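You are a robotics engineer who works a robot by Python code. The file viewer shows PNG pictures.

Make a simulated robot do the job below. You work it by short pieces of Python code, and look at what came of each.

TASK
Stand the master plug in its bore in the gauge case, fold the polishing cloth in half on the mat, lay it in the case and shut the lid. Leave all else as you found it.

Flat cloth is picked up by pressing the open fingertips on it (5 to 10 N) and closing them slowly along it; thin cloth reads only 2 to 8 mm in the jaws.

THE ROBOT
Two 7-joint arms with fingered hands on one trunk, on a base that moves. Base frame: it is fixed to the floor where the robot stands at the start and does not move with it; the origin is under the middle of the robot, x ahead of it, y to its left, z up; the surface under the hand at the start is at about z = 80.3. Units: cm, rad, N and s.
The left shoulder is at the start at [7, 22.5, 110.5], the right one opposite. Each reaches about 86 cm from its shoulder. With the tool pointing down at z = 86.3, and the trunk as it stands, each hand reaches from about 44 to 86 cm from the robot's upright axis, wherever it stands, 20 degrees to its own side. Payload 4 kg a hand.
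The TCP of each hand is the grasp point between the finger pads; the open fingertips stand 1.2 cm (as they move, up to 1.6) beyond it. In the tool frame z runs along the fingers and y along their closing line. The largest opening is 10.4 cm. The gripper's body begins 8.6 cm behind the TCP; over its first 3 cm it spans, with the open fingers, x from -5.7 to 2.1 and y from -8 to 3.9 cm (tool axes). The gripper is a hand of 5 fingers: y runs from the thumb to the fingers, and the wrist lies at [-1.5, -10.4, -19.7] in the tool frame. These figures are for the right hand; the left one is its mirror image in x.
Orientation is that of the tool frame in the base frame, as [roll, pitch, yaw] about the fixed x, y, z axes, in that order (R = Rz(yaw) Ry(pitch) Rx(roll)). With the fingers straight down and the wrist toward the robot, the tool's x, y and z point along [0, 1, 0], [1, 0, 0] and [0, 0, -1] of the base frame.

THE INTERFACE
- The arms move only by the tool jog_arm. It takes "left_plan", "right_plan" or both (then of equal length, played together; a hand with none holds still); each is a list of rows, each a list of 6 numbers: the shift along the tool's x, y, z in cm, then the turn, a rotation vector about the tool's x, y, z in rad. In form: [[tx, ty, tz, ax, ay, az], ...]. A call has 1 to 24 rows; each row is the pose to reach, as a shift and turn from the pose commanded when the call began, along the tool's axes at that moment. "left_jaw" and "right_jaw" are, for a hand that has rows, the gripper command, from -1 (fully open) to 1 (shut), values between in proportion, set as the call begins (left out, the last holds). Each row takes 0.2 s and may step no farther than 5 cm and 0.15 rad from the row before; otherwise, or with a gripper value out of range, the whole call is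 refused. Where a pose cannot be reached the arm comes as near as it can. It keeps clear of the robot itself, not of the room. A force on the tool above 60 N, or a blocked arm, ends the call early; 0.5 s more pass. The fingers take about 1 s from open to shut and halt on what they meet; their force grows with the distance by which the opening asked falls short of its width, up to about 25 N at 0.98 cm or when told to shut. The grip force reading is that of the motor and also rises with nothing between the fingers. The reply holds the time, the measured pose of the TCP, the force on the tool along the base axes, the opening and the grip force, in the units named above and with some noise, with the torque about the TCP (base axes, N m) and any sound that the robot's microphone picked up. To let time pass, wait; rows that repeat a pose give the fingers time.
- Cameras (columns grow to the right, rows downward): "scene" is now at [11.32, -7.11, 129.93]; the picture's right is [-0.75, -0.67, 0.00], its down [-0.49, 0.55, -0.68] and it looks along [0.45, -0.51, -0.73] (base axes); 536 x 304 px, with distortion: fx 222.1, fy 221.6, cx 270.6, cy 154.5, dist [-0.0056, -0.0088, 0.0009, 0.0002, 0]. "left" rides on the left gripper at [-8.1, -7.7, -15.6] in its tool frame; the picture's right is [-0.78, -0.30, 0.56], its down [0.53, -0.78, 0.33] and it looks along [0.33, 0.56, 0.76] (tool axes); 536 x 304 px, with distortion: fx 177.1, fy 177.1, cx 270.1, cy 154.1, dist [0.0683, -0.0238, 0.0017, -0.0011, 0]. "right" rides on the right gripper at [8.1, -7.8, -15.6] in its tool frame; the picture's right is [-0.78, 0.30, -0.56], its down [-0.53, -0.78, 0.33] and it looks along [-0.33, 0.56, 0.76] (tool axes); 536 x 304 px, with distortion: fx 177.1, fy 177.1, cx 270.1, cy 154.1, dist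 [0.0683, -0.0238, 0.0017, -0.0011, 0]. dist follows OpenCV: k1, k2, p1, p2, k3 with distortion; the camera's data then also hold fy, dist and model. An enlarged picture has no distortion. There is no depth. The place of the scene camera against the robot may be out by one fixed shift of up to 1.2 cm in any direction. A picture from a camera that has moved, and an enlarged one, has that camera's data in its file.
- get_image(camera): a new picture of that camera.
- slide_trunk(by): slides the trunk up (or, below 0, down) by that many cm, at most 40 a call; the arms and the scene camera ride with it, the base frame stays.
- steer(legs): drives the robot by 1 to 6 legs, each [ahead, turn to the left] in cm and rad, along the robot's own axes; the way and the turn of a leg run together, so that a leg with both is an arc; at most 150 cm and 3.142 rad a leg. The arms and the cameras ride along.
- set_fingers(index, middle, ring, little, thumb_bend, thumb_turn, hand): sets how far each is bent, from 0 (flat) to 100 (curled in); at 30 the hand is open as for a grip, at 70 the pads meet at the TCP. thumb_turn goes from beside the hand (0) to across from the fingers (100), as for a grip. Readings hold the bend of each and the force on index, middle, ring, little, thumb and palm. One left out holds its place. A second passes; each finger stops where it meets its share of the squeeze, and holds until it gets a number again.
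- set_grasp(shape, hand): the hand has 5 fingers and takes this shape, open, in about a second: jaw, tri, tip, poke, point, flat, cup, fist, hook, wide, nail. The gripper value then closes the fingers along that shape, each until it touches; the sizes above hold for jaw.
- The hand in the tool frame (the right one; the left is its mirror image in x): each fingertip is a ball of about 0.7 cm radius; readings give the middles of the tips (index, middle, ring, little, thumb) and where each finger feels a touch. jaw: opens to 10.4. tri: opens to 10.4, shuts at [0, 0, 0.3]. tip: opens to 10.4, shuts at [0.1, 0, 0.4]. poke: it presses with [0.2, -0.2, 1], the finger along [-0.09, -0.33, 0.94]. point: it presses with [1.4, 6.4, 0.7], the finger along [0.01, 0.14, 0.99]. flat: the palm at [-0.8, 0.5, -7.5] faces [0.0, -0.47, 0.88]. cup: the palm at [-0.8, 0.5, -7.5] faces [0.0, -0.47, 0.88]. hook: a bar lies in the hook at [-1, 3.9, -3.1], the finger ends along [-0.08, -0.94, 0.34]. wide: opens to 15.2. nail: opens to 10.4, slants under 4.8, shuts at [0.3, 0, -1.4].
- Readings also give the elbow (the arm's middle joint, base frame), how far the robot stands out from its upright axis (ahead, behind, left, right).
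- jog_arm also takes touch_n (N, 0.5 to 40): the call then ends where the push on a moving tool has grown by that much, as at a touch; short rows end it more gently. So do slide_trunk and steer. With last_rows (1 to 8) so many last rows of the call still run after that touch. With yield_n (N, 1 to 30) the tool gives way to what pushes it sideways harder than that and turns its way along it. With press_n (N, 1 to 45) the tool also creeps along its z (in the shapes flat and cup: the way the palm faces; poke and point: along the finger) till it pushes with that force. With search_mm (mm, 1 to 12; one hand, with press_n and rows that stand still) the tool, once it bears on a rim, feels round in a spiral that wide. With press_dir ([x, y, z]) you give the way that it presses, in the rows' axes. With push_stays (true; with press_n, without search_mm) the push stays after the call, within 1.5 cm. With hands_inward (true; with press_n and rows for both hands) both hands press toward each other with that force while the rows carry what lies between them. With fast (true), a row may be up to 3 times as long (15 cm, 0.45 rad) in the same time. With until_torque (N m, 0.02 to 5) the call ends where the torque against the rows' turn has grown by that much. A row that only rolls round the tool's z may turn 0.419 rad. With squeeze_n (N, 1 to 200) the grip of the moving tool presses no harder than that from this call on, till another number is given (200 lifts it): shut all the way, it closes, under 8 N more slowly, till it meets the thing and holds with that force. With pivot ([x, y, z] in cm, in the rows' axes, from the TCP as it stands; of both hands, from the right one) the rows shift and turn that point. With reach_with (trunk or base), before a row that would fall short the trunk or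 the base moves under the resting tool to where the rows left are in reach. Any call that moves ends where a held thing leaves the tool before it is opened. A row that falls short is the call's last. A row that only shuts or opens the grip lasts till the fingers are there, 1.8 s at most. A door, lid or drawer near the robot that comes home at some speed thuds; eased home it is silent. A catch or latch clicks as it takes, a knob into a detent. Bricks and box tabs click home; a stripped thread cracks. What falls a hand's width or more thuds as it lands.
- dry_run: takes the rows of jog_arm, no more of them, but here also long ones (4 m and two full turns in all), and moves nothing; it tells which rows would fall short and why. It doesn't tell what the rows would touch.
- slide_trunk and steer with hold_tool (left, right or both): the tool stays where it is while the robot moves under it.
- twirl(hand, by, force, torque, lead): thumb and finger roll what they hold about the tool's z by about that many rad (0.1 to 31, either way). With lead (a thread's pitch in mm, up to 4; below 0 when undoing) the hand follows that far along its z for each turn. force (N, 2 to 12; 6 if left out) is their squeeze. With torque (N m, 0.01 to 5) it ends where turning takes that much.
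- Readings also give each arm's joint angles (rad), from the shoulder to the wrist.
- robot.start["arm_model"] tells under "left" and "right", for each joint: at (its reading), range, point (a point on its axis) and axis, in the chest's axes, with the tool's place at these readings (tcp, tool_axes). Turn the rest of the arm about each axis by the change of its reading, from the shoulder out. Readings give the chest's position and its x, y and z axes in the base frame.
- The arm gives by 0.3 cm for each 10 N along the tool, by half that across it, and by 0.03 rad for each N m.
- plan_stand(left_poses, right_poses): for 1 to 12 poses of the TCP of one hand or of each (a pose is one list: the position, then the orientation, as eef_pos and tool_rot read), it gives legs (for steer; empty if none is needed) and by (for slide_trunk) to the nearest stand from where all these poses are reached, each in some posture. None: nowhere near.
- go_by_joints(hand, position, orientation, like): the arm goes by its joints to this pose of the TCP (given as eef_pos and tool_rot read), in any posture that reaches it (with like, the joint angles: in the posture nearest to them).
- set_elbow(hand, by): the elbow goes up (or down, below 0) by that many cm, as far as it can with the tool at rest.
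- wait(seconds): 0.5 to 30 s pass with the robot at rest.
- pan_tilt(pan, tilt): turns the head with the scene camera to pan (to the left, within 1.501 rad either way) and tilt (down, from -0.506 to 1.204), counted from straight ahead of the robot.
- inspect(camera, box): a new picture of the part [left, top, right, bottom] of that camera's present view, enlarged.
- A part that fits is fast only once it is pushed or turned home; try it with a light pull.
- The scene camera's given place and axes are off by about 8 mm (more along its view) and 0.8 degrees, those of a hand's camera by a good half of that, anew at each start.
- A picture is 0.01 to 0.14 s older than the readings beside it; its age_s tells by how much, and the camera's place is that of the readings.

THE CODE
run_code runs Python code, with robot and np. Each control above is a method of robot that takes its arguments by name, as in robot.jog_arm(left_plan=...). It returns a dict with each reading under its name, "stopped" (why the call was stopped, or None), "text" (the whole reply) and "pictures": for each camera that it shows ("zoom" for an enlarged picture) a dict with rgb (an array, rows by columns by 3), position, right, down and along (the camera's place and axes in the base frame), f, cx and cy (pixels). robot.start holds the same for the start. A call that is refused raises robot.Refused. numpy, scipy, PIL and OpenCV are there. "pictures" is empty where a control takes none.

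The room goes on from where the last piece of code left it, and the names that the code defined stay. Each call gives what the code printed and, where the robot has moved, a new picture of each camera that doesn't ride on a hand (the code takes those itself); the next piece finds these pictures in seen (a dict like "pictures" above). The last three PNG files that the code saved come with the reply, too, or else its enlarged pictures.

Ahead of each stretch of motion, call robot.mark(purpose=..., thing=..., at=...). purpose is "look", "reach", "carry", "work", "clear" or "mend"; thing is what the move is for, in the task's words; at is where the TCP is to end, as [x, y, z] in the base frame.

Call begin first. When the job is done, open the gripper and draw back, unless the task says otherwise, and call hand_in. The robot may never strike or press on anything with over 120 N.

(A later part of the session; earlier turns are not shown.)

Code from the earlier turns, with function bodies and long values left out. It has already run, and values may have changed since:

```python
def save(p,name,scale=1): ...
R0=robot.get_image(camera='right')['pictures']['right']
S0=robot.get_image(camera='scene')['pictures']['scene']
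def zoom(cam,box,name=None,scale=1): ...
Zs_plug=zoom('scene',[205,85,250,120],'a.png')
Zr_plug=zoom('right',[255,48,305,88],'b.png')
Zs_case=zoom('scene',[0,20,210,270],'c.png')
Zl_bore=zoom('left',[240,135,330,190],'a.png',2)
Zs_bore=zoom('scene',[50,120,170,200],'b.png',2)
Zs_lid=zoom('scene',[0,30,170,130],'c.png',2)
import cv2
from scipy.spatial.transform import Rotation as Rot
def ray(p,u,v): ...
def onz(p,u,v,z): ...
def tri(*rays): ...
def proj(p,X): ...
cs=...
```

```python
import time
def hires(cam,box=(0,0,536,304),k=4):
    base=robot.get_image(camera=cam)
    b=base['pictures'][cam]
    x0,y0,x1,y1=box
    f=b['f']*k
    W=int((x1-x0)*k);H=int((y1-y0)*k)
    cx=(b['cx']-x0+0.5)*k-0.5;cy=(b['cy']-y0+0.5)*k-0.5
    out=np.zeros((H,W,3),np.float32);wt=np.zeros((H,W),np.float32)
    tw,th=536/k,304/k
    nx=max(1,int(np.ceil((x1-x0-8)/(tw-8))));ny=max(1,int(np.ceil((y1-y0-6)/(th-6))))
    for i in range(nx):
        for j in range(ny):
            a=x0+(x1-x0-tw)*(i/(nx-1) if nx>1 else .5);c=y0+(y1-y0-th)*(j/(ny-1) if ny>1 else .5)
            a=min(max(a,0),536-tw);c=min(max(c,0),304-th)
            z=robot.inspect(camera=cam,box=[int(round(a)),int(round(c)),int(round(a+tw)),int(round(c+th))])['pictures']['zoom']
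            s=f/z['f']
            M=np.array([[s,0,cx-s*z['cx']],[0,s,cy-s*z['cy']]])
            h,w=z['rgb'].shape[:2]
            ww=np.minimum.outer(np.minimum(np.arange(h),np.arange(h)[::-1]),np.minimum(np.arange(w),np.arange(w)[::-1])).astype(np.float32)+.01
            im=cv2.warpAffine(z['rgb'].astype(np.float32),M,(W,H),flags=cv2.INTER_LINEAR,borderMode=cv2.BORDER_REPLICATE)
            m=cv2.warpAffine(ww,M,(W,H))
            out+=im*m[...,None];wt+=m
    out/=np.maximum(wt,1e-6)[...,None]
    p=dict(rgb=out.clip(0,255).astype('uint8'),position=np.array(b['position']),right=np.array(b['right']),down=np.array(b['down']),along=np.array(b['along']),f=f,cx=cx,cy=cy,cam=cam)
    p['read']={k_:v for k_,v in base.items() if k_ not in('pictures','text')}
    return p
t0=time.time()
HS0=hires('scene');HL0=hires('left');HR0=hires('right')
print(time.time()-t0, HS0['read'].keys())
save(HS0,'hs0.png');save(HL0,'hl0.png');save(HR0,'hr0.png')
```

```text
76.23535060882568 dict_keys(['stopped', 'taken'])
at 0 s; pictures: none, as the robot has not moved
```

View /workdir/runs/start0/hs0.png

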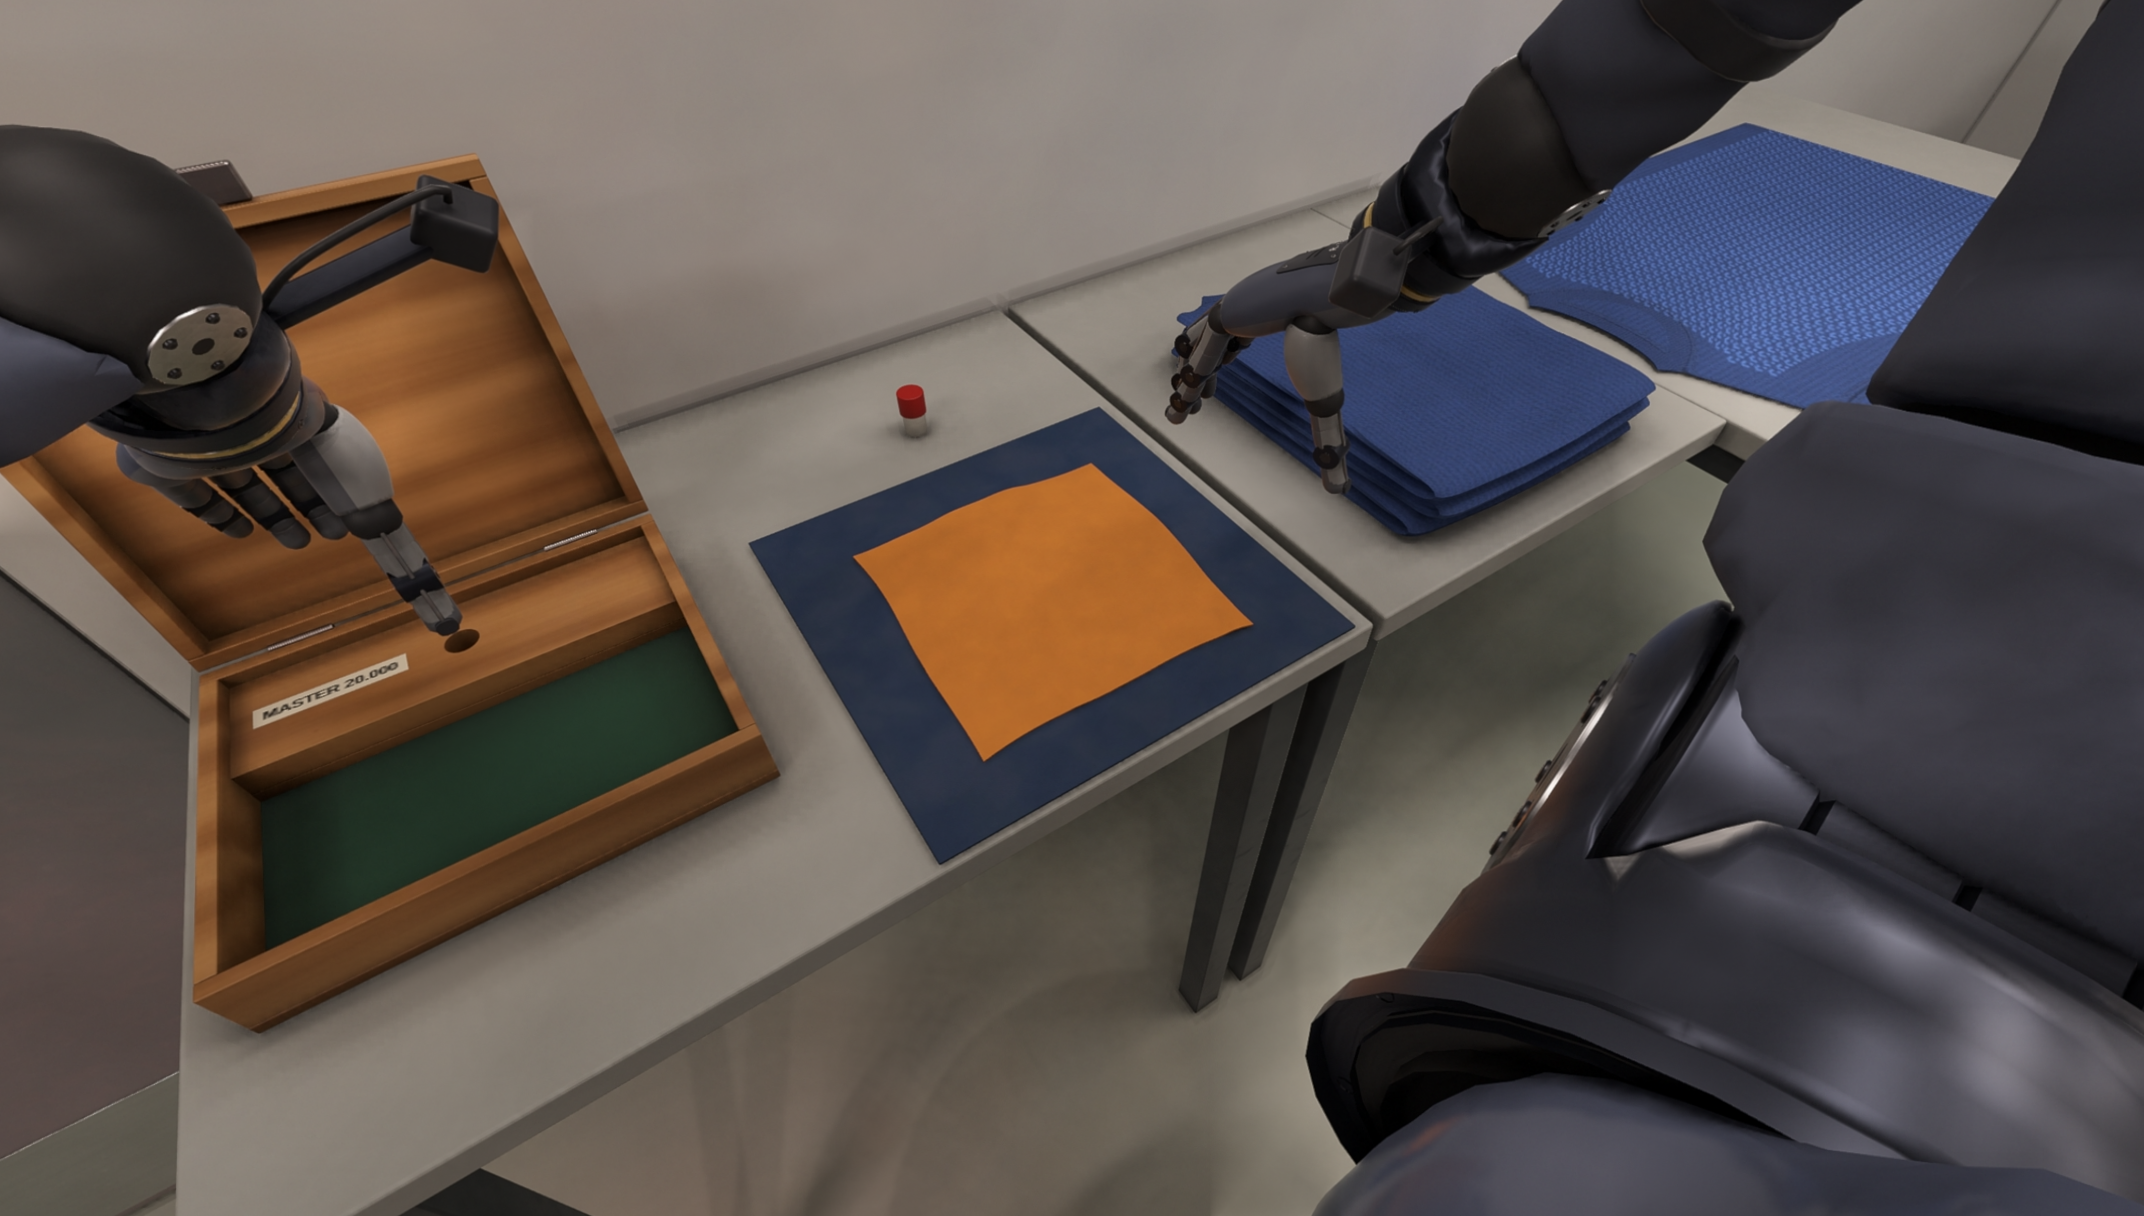

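View /workdir/runs/start0/hl0.png

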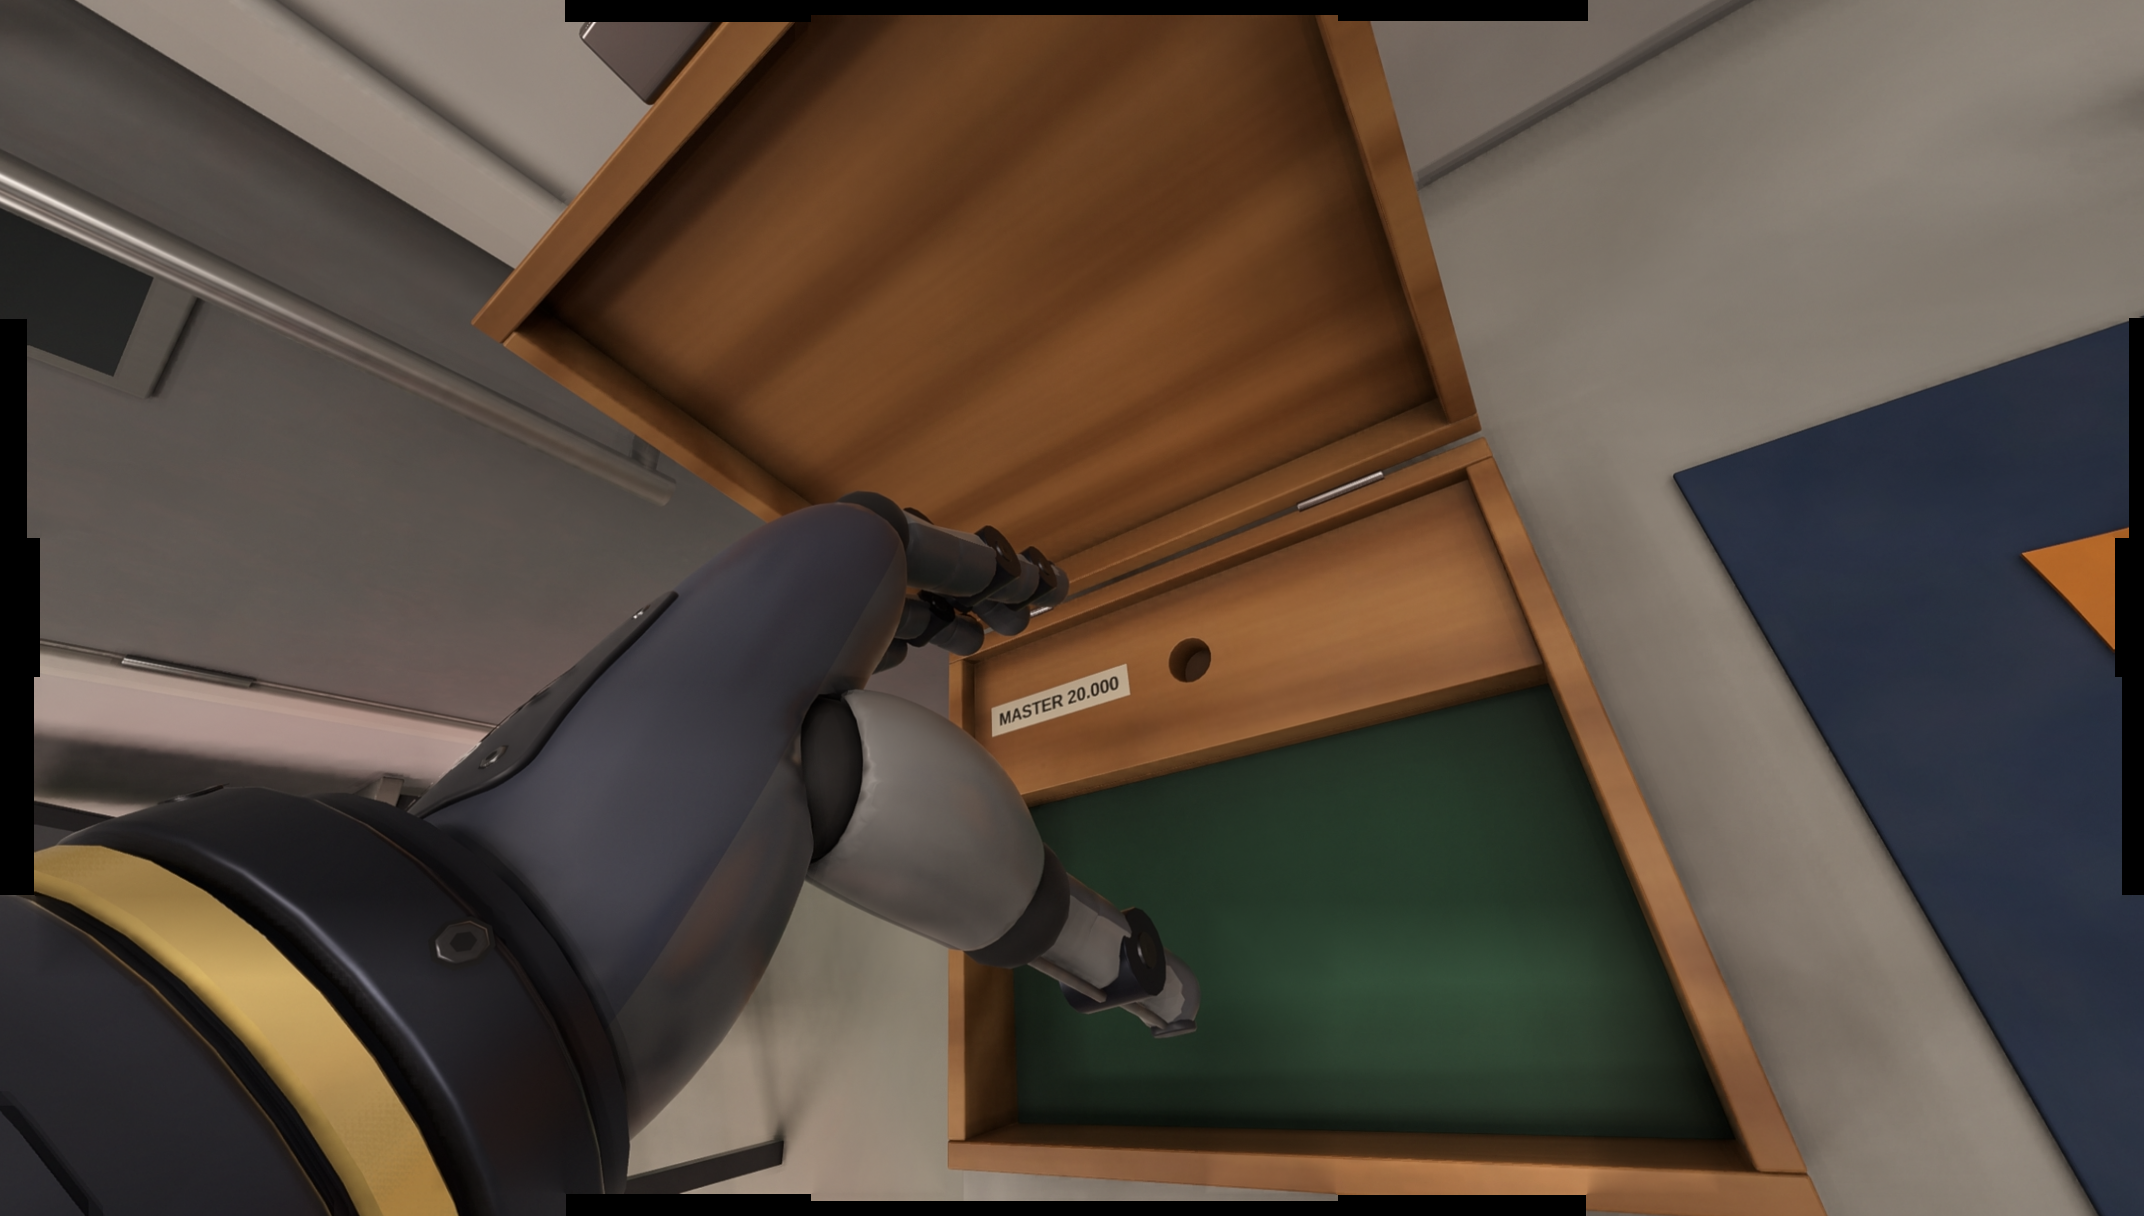

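View /workdir/runs/start0/hr0.png

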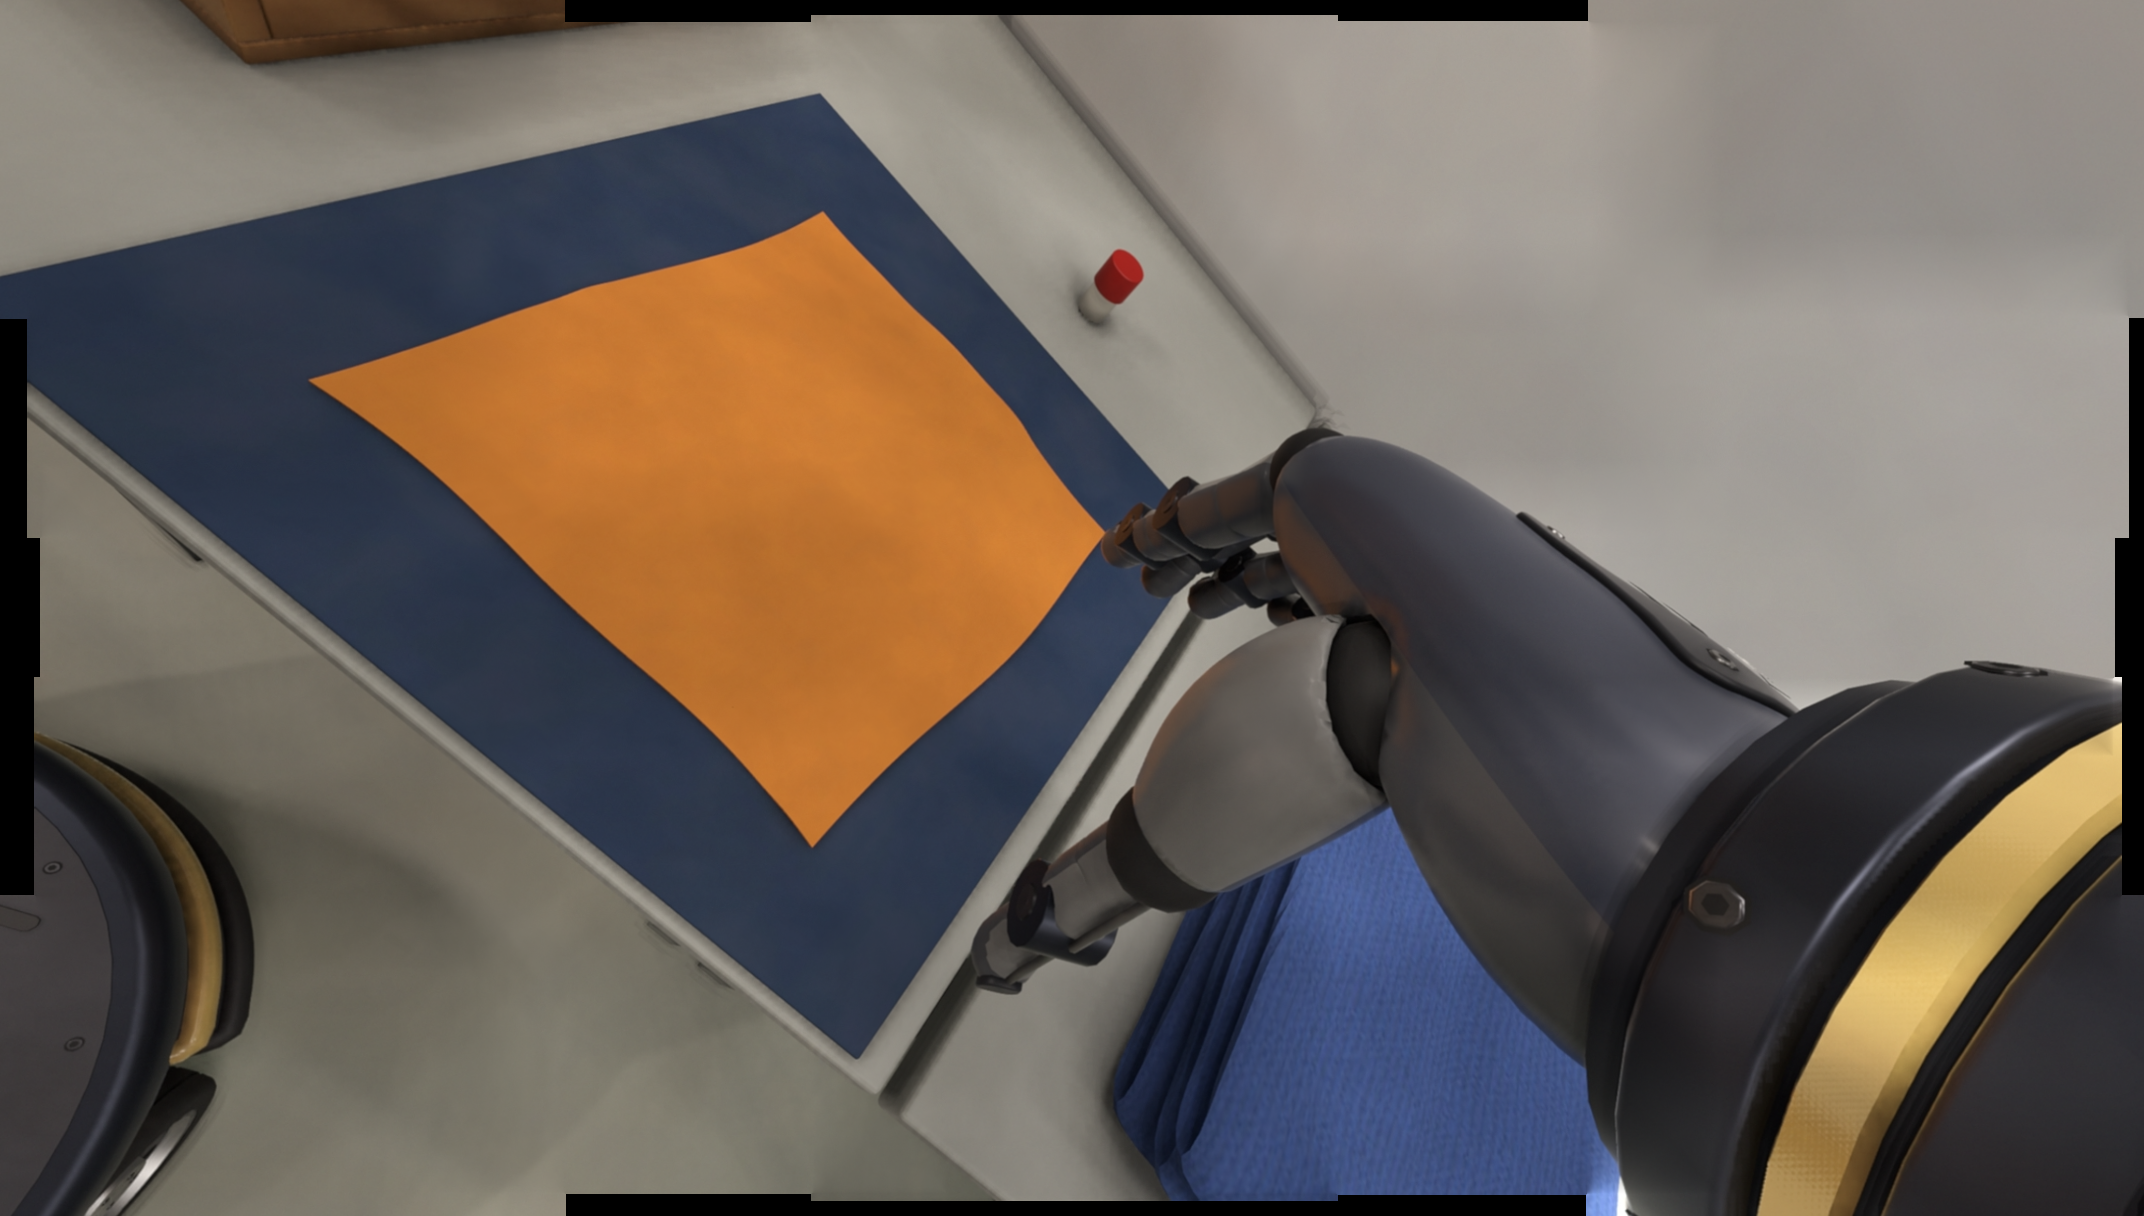

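```python
from scipy.optimize import least_squares
st=robot.start
def pose(r,h): return np.array(r[h+'_eef_pos'],float),Rot.from_euler('xyz',r[h+'_tool_rot']).as_matrix()
def corr(p,e):
    A=np.stack([p['right'],p['down'],p['along']],1).astype(float)
    U,_,Vt=np.linalg.svd(A);A=U@Vt
    B=A@Rot.from_rotvec(e[3:6]).as_matrix()
    q=dict(p);q['position']=p['position']+A@e[:3];q['right'],q['down'],q['along']=B[:,0],B[:,1],B[:,2]
    return q
views={'S0':HS0,'L0':HL0,'R0':HR0}
obs={'S0':dict(matFL=(749,544),matFR=(1099,407),matNR=(1355,627),matNL=(941,864),cFL=(853,556),cFR=(1091,463),cNR=(1253,624),cNL=(984,761),plug=(910,392),bore=(461.5,640),
 lTL=(252,711),lTR=(406,653),lBR=(409,669),lBL=(253,728),iBL=(217,680),iBR=(641,526),iFR=(739,730),iFL=(217,973),oBR=(650,513),oFR=(763,735),oFL=(193,1000),bFR=(780,774),bFL=(259,1033),
 kFL=(232,777),hR0=(545,548),hR1=(596,531),lidBR=(647,508),fBL=(261,800)),
 'L0':dict(matFL=(1673,475),cFL=(2021,553),bore=(1190,660),lTL=(992,709),lTR=(1127,664),lBR=(1130,694),lBL=(992,737),iBR=(1467,465),iFR=(1757,1170),iFL=(965,1140),iBL=(962,661),oBR=(1485,437),oFL=(948,1167),kFR=(1543,664),fFL=(1018,1123),hR0=(1298,508),hR1=(1383,475),lidBR=(1481,429)),
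 'R0':dict(matFL=(820,93),matNR=(857,1059),cFL=(823,211),cNL=(308,380),cNR=(812,847),plug=(1126,266),bFR=(250,64))}
def tipsW(r,h):
    p,R=pose(r,h);return np.array(r[h+'_fingertips'])@R.T+p
tl,tr=tipsW(st,'left'),tipsW(st,'right')
fixed=[('S0',tr[0],(1176,413),4),('S0',tr[4],(1336,483),4),('S0',tl[4],(446,621),4),('S0',tl[0],(332,528),4),('S0',tl[1],(293,534),4),('S0',tl[2],(238,527),4),
('R0',tr[0],(1120,548),7),('R0',tr[1],(1160,582),7),('R0',tr[2],(1207,600),7),('R0',tr[4],(995,960),8),('L0',tl[0],(1050,583),7),('L0',tl[1],(1010,615),7),('L0',tl[2],(965,636),7),('L0',tl[4],(1175,995),8)]
for v,X,uv,s in fixed: print(v,proj(views[v],X),uv)
par0=dict(zt=80.3,mx=47,my=-41,ma=-0.25,mw=17,md=17,zm=80.6,bx=60,by=-8,ba=-0.2,bw=15,bd=12,wall=1.0,zr=86,zk=85,yk=4,zf=81)
free0=dict(cFL=[60,-33,81],cFR=[54,-55,81],cNR=[32,-48,81],cNL=[38,-26,81],plug=[67,-47,85.5],hR0=[72,-15,86],hR1=[71,-20,86],lidBR=[71,-24,86])
onk0=dict(bore=[68.7,-8.8],lTL=[73,3],lTR=[70.4,-6],lBR=[69,-6],lBL=[71.6,3])
def unpack(x):
    e={'scene':x[0:6],'left':x[6:12],'right':x[12:18]};i=18
    P=dict(zip(par0,x[i:i+len(par0)]));i+=len(par0)
    X={}
    for k in free0: X[k]=x[i:i+3];i+=3
    for k in onk0: X[k]=np.r_[x[i:i+2],P['zk']];i+=2
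    def fr(cx,cy,a,f,l,z): return np.array([cx+f*np.cos(a)-l*np.sin(a),cy+f*np.sin(a)+l*np.cos(a),z])
    for k,(f,l) in dict(FL=(1,1),FR=(1,-1),NL=(-1,1),NR=(-1,-1)).items(): X['mat'+k]=fr(P['mx'],P['my'],P['ma'],f*P['md'],l*P['mw'],P['zm'])
    for k,(f,l) in dict(BL=(1,1),BR=(1,-1),FL=(-1,1),FR=(-1,-1)).items():
        g=lambda ff,ll,z: fr(P['bx'],P['by'],P['ba'],ff,ll,z)
        X['o'+k]=g(f*P['bd'],l*P['bw'],P['zr']);X['b'+k]=g(f*P['bd'],l*P['bw'],P['zt'])
        X['i'+k]=g(f*(P['bd']-P['wall']),l*(P['bw']-P['wall']),P['zr'])
        if f<0:
            X['k'+k]=g(P['yk'],l*(P['bw']-P['wall']),P['zk']);X['f'+k]=g(f*(P['bd']-P['wall']),l*(P['bw']-P['wall']),P['zf'])
        else: X['f'+k]=g(P['yk'],l*(P['bw']-P['wall']),P['zf'])
    vd={}
    for v in views:
        vd[v]=x[i:i+6];i+=6
    return e,P,X,vd
ZT=[80.3,0.15]
def resid(x,verbose=False):
    e,P,X,vd=unpack(x);r=[]
    r+=list(e['scene']/np.r_[.9,.9,1.1,.01,.01,.01]);
    for h in('left','right'): r+=list(e[h]/np.r_[.3,.3,.45,.006,.006,.006])
    C={}
    for v in views:
        C[v]=corr(views[v],e[views[v]['cam']]+vd[v]); r+=list(vd[v]/np.r_[.05,.05,.05,.0012,.0012,.0012])
        for k,uv in obs.get(v,{}).items():
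            d=proj(C[v],X[k])-uv;r+=list(d/1.5)
            if verbose and np.abs(d).max()>2.5: print(v,k,d)
    for v,Xf,uv,s in fixed:
        d=proj(C[v],Xf)-uv;r+=list(d/s)
        if verbose: print('tip',v,d)
    r+=[(P['zt']-ZT[0])/ZT[1],(P['zm']-P['zt']-0.25)/.15,(X['cFR'][2]-P['zm']-.3)/.2]
    for k in('cFL','cNL','cNR'): r.append((X[k][2]-P['zm']-.3)/.4)
    return np.array(r)
def solve(verbose=True):
    global E,P,X,VD
    x0=np.r_[np.zeros(18),list(par0.values()),np.concatenate(list(free0.values())),np.concatenate(list(onk0.values())),np.zeros(6*len(views))]
    s=least_squares(resid,x0,loss='soft_l1',f_scale=2)
    E,P,X,VD=unpack(s.x);resid(s.x,verbose)
    print('cost',s.cost,{k:(v[:3],np.degrees(v[3:])) for k,v in E.items()});print({k:round(v,3) for k,v in P.items()})
    return s
s=solve()
for k,v in X.items(): print(k,v)
```

```text
S0 [1156.03  436.88] (1176, 413)
S0 [1304.51  502.67] (1336, 483)
S0 [450.97 630.96] (446, 621)
S0 [375.6  528.75] (332, 528)
S0 [346.02 543.32] (293, 534)
S0 [308.61 552.1 ] (238, 527)
R0 [1111.94  573.43] (1120, 548)
R0 [1152.94  598.04] (1160, 582)
R0 [1197.74  623.44] (1207, 600)
R0 [994.89 970.85] (995, 960)
L0 [1046.86  584.67] (1050, 583)
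L0 [1009.95  611.63] (1010, 615)
L0 [963.55 631.63] (965, 636)
L0 [1167.51  988.74] (1175, 995)
L0 iBR [-0.8   2.62]
tip S0 [1.37 3.85]
tip S0 [0.12 1.41]
tip S0 [-11.28   1.37]
tip S0 [ 24.07 -12.92]
tip S0 [31.63 -3.49]
tip S0 [46.59 12.78]
tip R0 [-0.58  6.66]
tip R0 [ 0.86 -1.99]
tip R0 [-0.78  5.95]
tip R0 [ 7.15 -7.06]
tip L0 [-12.8    7.99]
tip L0 [-9.17  2.36]
tip L0 [-10.01   0.91]
tip L0 [-22.89  -5.29]
cost 76.12834837938092 {'scene': (array([-1.16,  0.27,  2.85]), array([-0.41, -0.07,  0.23])), 'left': (array([ 0.19, -0.14, -0.31]), array([ 0.11,  0.32, -0.16])), 'right': (array([-0.12,  0.39,  0.3 ]), array([-0.42, -0.23, -0.01]))}
{'zt': np.float64(80.311), 'mx': np.float64(46.955), 'my': np.float64(-40.113), 'ma': np.float64(-0.26), 'mw': np.float64(16.517), 'md': np.float64(16.244), 'zm': np.float64(80.509), 'bx': np.float64(62.447), 'by': np.float64(-7.199), 'ba': np.float64(-0.263), 'bw': np.float64(13.782), 'bd': np.float64(11.762), 'wall': np.float64(0.96), 'zr': np.float64(84.802), 'zk': np.float64(83.778), 'yk': np.float64(3.007), 'zf': np.float64(81.298)}
cFL [ 59.31 -32.6   80.85]
cFR [ 53.22 -53.24  80.81]
cNR [ 32.5  -47.05  80.77]
cNL [ 38.5  -26.37  80.81]
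plug [ 68.03 -46.66  84.58]
hR0 [ 72.11 -16.56  85.02]
hR1 [ 71.26 -19.95  84.88]
lidBR [ 70.39 -23.56  85.19]
bore [69.33 -9.03 83.78]
lTL [73.12  1.99 83.78]
lTR [70.93 -6.15 83.78]
lBR [69.45 -5.73 83.78]
lBL [71.63  2.4  83.78]
matFL [ 66.9  -28.32  80.51]
matFR [ 58.41 -60.25  80.51]
matNL [ 35.5  -19.98  80.51]
matNR [ 27.01 -51.9   80.51]
oBL [77.39  3.04 84.8 ]
bBL [77.39  3.04 80.31]
iBL [76.22  2.37 84.8 ]
fBL [68.69  4.4  81.3 ]
oBR [ 70.21 -23.57  84.8 ]
bBR [ 70.21 -23.57  80.31]
iBR [ 69.54 -22.39  84.8 ]
fBR [ 62.01 -20.36  81.3 ]
oFL [54.68  9.17 84.8 ]
bFL [54.68  9.17 80.31]
iFL [55.36  7.99 84.8 ]
kFL [68.69  4.4  83.78]
fFL [55.36  7.99 81.3 ]
oFR [ 47.5  -17.44  84.8 ]
bFR [ 47.5  -17.44  80.31]
iFR [ 48.68 -16.76  84.8 ]
kFR [ 62.01 -20.36  83.78]
fFR [ 48.68 -16.76  81.3 ]
at 0 s; pictures: none, as the robot has not moved
```

```python
fixed=[('S0',tr[0],(1176,413),4),('S0',tr[4],(1336,483),4),('S0',tl[4],(446,621),6),('S0',tl[1],(332,528),5),('S0',tl[2],(293,534),5),('S0',tl[3],(238,527),5),
('R0',tr[0],(1120,548),7),('R0',tr[1],(1160,582),7),('R0',tr[2],(1207,600),7),('R0',tr[4],(995,960),8),('L0',tl[0],(1050,583),7),('L0',tl[1],(1010,615),7),('L0',tl[2],(965,636),7),('L0',tl[4],(1175,995),8)]
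ZT=[80.3,2.0]
s=solve()
for k,v in X.items(): print(k,v)
J=s.jac;cov=np.linalg.inv(J.T@J);print('sd zt',np.sqrt(cov[18,18]))
```

```text
tip S0 [2.32 3.43]
tip S0 [-0.57  0.68]
tip S0 [-1.78 -3.23]
tip S0 [ 3.21 -0.94]
tip S0 [2.88 2.09]
tip S0 [ 1.43 -2.61]
tip R0 [-0.62  6.59]
tip R0 [ 0.73 -1.95]
tip R0 [-1.01  6.08]
tip R0 [ 6.16 -8.22]
tip L0 [-2.73  7.07]
tip L0 [0.43 1.56]
tip L0 [-0.8   0.18]
tip L0 [-9.3  -2.08]
cost 17.971789663944577 {'scene': (array([-1.11,  0.4 ,  2.34]), array([-0.42, -0.19,  0.1 ])), 'left': (array([-0.04, -0.14, -0.15]), array([ 0.06,  0.1 , -0.24])), 'right': (array([-0.11,  0.42,  0.28]), array([-0.35, -0.24, -0.14]))}
{'zt': np.float64(79.981), 'mx': np.float64(47.141), 'my': np.float64(-40.087), 'ma': np.float64(-0.257), 'mw': np.float64(16.713), 'md': np.float64(16.441), 'zm': np.float64(80.182), 'bx': np.float64(62.733), 'by': np.float64(-6.728), 'ba': np.float64(-0.261), 'bw': np.float64(13.966), 'bd': np.float64(11.906), 'wall': np.float64(0.974), 'zr': np.float64(84.519), 'zk': np.float64(83.479), 'yk': np.float64(3.04), 'zf': np.float64(80.976)}
cFL [ 59.63 -32.44  80.51]
cFR [ 53.53 -53.37  80.48]
cNR [ 32.52 -47.14  80.48]
cNL [ 38.54 -26.22  80.5 ]
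plug [ 68.5  -46.65  84.31]
hR0 [ 72.52 -16.19  84.76]
hR1 [ 71.66 -19.61  84.63]
lidBR [ 70.76 -23.27  84.97]
bore [69.72 -8.57 83.48]
lTL [73.53  2.62 83.48]
lTR [71.33 -5.64 83.48]
lBR [69.83 -5.22 83.48]
lBL [72.02  3.03 83.48]
matFL [ 67.29 -28.09  80.18]
matFR [ 58.8  -60.43  80.18]
matNL [ 35.48 -19.75  80.18]
matNR [ 27.   -52.08  80.18]
oBL [77.83  3.7  84.52]
bBL [77.83  3.7  79.98]
iBL [76.64  3.01 84.52]
fBL [69.02  5.04 80.98]
oBR [ 70.64 -23.29  84.52]
bBR [ 70.64 -23.29  79.98]
iBR [ 69.95 -22.1   84.52]
fBR [ 62.32 -20.07  80.98]
oFL [54.83  9.83 84.52]
bFL [54.83  9.83 79.98]
iFL [55.52  8.64 84.52]
kFL [69.02  5.04 83.48]
fFL [55.52  8.64 80.98]
oFR [ 47.63 -17.16  84.52]
bFR [ 47.63 -17.16  79.98]
iFR [ 48.82 -16.47  84.52]
kFR [ 62.32 -20.07  83.48]
fFR [ 48.82 -16.47  80.98]
sd zt 0.2197193514863666
at 0 s; pictures: none, as the robot has not moved
```

```python
def C(p): return corr(p,E[p['cam']])
cS,cL,cR=C(HS0),C(HL0),C(HR0)
A=-0.260
Fv=np.array([np.cos(A),np.sin(A),0]);Lv=np.array([-np.sin(A),np.cos(A),0]);Zv=np.array([0,0,1.])
TW=np.stack([Fv,Lv,Zv],1)
def W(f,l,z): return TW@np.array([f,l,z],float)
def T(p): return TW.T@np.array(p,float)
def onplane(p,u,v,n,c):
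    o,d=ray(p,u,v);return o+d*(c-n@o)/(n@d)
for k in 'bore plug cNL cNR cFL cFR oBL oBR oFL oFR kFL hR0 hR1'.split(): print(k,T(X[k]))
lL,lR=T(X['oBL'])[1],T(X['oBR'])[1]
print('lid TR',T(onplane(cS,476,154,Lv,lR)),'lid TL',T(onplane(cL,471,322,Lv,lL)),'lidBR',T(onplane(cL,1481,429,Lv,lR)))
print('lid inner deep TL',T(onplane(cL,548,312,Lv,lL-1)),'deep BR',T(onplane(cL,1437,397,Lv,lR+1)),T(onplane(cS,624,495,Lv,lR+1)))
print('table back',T(onz(cS,1003,311,80)),T(onz(cS,620,432,80)),T(onz(cL,1420,188,80)),'front',T(onz(cS,1371,624,80)),'left',T(onz(cS,178,1200,80)))
# plug
for p,nm,uvs in((Zs_plug,'scene',dict(top=(265.5,112),l=(235.5,116),r=(295,108),bot=(278,194),mid=(272,152))),):
    p['cam']=nm;q=C(p);d=np.linalg.norm(X['plug']-q['position']);dep=(X['plug']-q['position'])@q['along']
    print('top',onz(q,*uvs['top'],X['plug'][2]),'dia',np.linalg.norm(onz(q,*uvs['l'],X['plug'][2])-onz(q,*uvs['r'],X['plug'][2])))
    for z in (80,81,82,82.2,84.3): print(z,proj(q,[X['plug'][0],X['plug'][1],z]))
Zl_bore['cam']='left';q=C(Zl_bore)
g=cv2.cvtColor(Zl_bore['rgb'],cv2.COLOR_RGB2GRAY)
m=(g[120:210,295:380]<62).astype('uint8');c=max(cv2.findContours(m,cv2.RETR_EXTERNAL,cv2.CHAIN_APPROX_NONE)[0],key=len)[:,0]+[295,120]
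pts=np.array([onz(q,u,v,P['zk']) for u,v in c]);el=cv2.fitEllipse(pts[:,:2].astype('float32'));print('bore',el)
for dz in (1.5,2,2.5): print(dz,proj(q,[el[0][0],el[0][1],P['zk']-dz])*2)
AM=robot.start['arm_model']
def fk(h,q,full=False):
    m=AM[h];R=np.eye(3);t=np.zeros(3);pts=[];axs=[]
    for i in range(7):
        a=np.array(m['axis'][i]);a=a/np.linalg.norm(a);p=np.array(m['point'][i])
        pts.append(R@p+t);axs.append(R@a)
        Ri=Rot.from_rotvec(a*(q[i]-m['at'][i])).as_matrix()
        t=t+R@(p-Ri@p);R=R@Ri
    tcp=R@np.array(m['tcp'])+t;Rt=R@np.array(m['tool_axes']).T
    return (tcp,Rt,np.array(pts),np.array(axs)) if full else (tcp,Rt)
print(fk('left',st['left_joint angles']))
```

```text
bore [69.58  9.64 83.48]
plug [ 78.19 -27.47  84.31]
cNL [ 43.99 -15.43  80.5 ]
cNR [ 43.55 -37.19  80.48]
cFL [ 65.97 -16.02  80.51]
cFR [ 65.45 -37.82  80.48]
oBL [74.27 23.59 84.52]
oBR [74.25 -4.35 84.52]
oFL [50.46 23.6  84.52]
oFR [50.44 -4.33 84.52]
kFL [65.4  22.62 83.48]
hR0 [74.25  3.   84.76]
hR1 [74.29 -0.53 84.63]
lid TR [ 89.59  -4.35 105.04] lid TL [ 78.86  23.59 108.13] lidBR [74.75 -4.35 84.37]
lid inner deep TL [ 80.18  22.59 106.5 ] deep BR [76.42 -3.35 85.18] [63.62 -3.35 94.07]
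table back [ 92.9  -44.82  80.  ] [93.35 -5.16 80.  ] [93.54 -6.64 80.  ] front [ 39.11 -44.67  80.  ] left [43.86 26.88 80.  ]
top [ 68.6  -46.73  84.31] dia 2.364737130746771
80 [281.19 203.37]
81 [277.73 183.23]
82 [274.19 162.7 ]
82.2 [273.48 158.55]
84.3 [265.8 114. ]
bore ((69.7183837890625, -8.555254936218262), (2.063605785369873, 2.0867321491241455), 178.255126953125)
1.5 [709.46 355.45]
2 [721.8  363.59]
2.5 [733.86 371.55]
(array([ 62.16,  -8.2 , -14.56]), array([[ 0.,  1., -0.],
       [ 1., -0., -0.],
       [-0., -0., -1.]]))
at 0 s; pictures: none, as the robot has not moved
```

```python
from scipy.interpolate import CubicSpline, PchipInterpolator
from scipy.spatial.transform import RotationSpline
R_DOWN=np.array([[0,1,0],[1,0,0],[0,0,-1.]])
def Rz(a): return Rot.from_rotvec([0,0,a]).as_matrix()
def Ry(a): return Rot.from_rotvec([0,a,0]).as_matrix()
def Rx(a): return Rot.from_rotvec([a,0,0]).as_matrix()
def ORI(yaw=0,pitch=0,lean=0):
    # degrees, table frame. yaw to the left; pitch>0 fingers swing forward (about the table's lateral axis); lean>0 wrist to the right (about closing line)
    y,p,l=np.radians([yaw,pitch,lean])
    return TW@Ry(-p)@Rz(y)@Rx(l)@R_DOWN
last=st
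cmd={h:pose(st,h) for h in('left','right')}
def rows_abs(h,poses):
    p0,R0=cmd[h]
    return [list(map(float,np.r_[R0.T@(p-p0),Rot.from_matrix(R0.T@R).as_rotvec()])) for p,R in poses]
def path(h,wps,n,ease=True,start=None):
    p0,R0=start or cmd[h]
    Ps=np.array([p0]+[w[0] for w in wps]);Rs=[R0]+[w[1] for w in wps]
    rv=np.array([Rot.from_matrix(R0.T@R).as_rotvec() for R in Rs])
    d=np.linalg.norm(np.diff(Ps,axis=0),axis=1)+20*np.linalg.norm(np.diff(rv,axis=0),axis=1)+1e-6
    s=np.r_[0,np.cumsum(d)];s/=s[-1]
    fp=PchipInterpolator(s,Ps);fr=PchipInterpolator(s,rv)
    t=np.arange(1,n+1)/n
    u=0.35*t+0.65*(0.5-0.5*np.cos(np.pi*t)) if ease else t
    return [(fp(x),R0@Rot.from_rotvec(fr(x)).as_matrix()) for x in u]
def steps(h,poses):
    pp=[cmd[h]]+list(poses)
    return max(np.linalg.norm(a[0]-b[0]) for a,b in zip(pp,pp[1:])),max(np.linalg.norm(Rot.from_matrix(a[1].T@b[1]).as_rotvec()) for a,b in zip(pp,pp[1:]))
def show(r,hs=('left','right')):
    print('t',r.get('t'),'stopped',r.get('stopped'))
    for h in hs:
        if h+'_eef_pos' not in r: continue
        p,R=pose(r,h)
        print(h,'T',T(p),'base',p,'rot',r[h+'_tool_rot'],'F',T(r[h+'_force']),'tq',r[h+'_wrist_torque'],'w',r[h+'_gripper_width'],'gf',r[h+'_finger_force'],'ff',r[h+'_finger forces'],'q',r[h+'_joint angles'],'elb',r[h+'_elbow'])
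    known=('left_','right_','t:','trunk travel','robot x','stands out','chest ','head pan')
    for ln in r['text'].split('\n'):
        if not ln.startswith(known) or 'touch' in ln: print('  >',ln)
def go(left=None,right=None,quiet=False,**kw):
    global last
    a={}
    if left is not None: a['left_plan']=rows_abs('left',left)
    if right is not None: a['right_plan']=rows_abs('right',right)
    r=robot.jog_arm(**a,**kw);last=r
    for h,pl in(('left',left),('right',right)):
        if pl is None: continue
        m=pose(r,h)
        if r['stopped'] or 'press_n' in kw or 'yield_n' in kw or np.linalg.norm(m[0]-pl[-1][0])>0.6: cmd[h]=m
        else: cmd[h]=pl[-1]
    if not quiet: show(r,[h for h,pl in(('left',left),('right',right)) if pl is not None])
    return r
def dry(left=None,right=None):
    a={}
    if left is not None: a['left_plan']=rows_abs('left',left)
    if right is not None: a['right_plan']=rows_abs('right',right)
    r=robot.dry_run(**a);print(r['text']);return r
def jawv(w): return float(np.clip(1-2*w/10.4,-1,1))
plug=X['plug'].copy();bore=X['bore'].copy()
Rp=ORI(0)
pr=path('right',[(np.array([plug[0],plug[1],90.0]),Rp)],11)
pl=path('left',[(np.array([49,15,98.0]),ORI(-20))],11)
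print(steps('right',pr),steps('left',pl))
dry(left=pl,right=pr)
more=[pr[-1],(np.r_[plug[:2],83.7],Rp),(np.r_[plug[:2],92],Rp),(np.r_[bore[:2]-[3,0],92],Rp),(np.r_[bore[:2],85],Rp)]
dry(left=[pl[-1]]*5,right=more)
```

```text
(np.float64(4.077817899676185), np.float64(0.03247366210819754)) (np.float64(3.3348163245927975), np.float64(0.07574655798304626))
right hand would fall short: row 8, 9, 10, 11 (row 8: joint 2, 7 at its end (1 is at the shoulder); short by 1.1 cm and 0.017 rad; another posture of the arm reaches the last pose; with reach_with the robot looks for a place from which the rows are in reach)
left fingertips at the last pose, as now bent (base frame): [[53.4, 11.2, 97.7], [54.5, 12.6, 97.6], [55.5, 13.9, 98.0], [56.1, 15.3, 99.9], [44.1, 18.4, 97.8]]
right fingertips at the last pose, as now bent (base frame): [[74.1, -47.5, 89.7], [73.7, -49.2, 89.6], [73.3, -50.8, 90.0], [72.7, -52.2, 91.9], [62.6, -45.1, 89.8]]
right hand would fall short: row 1, 2, 3, 4, 5 (row 1: joint 2, 7 at its end (1 is at the shoulder); short by 7.1 cm and 0.07 rad; the last pose is in reach with the trunk moved by 15.0 cm; with reach_with the robot looks for a place from which the rows are in reach)
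left fingertips at the last pose, as now bent (base frame): [[53.4, 11.2, 97.7], [54.5, 12.6, 97.6], [55.5, 13.9, 98.0], [56.1, 15.3, 99.9], [44.1, 18.4, 97.8]]
right fingertips at the last pose, as now bent (base frame): [[75.3, -9.5, 84.7], [75.0, -11.1, 84.6], [74.6, -12.8, 85.0], [74.0, -14.2, 86.9], [63.9, -7.0, 84.8]]
at 0 s; pictures: scene
```

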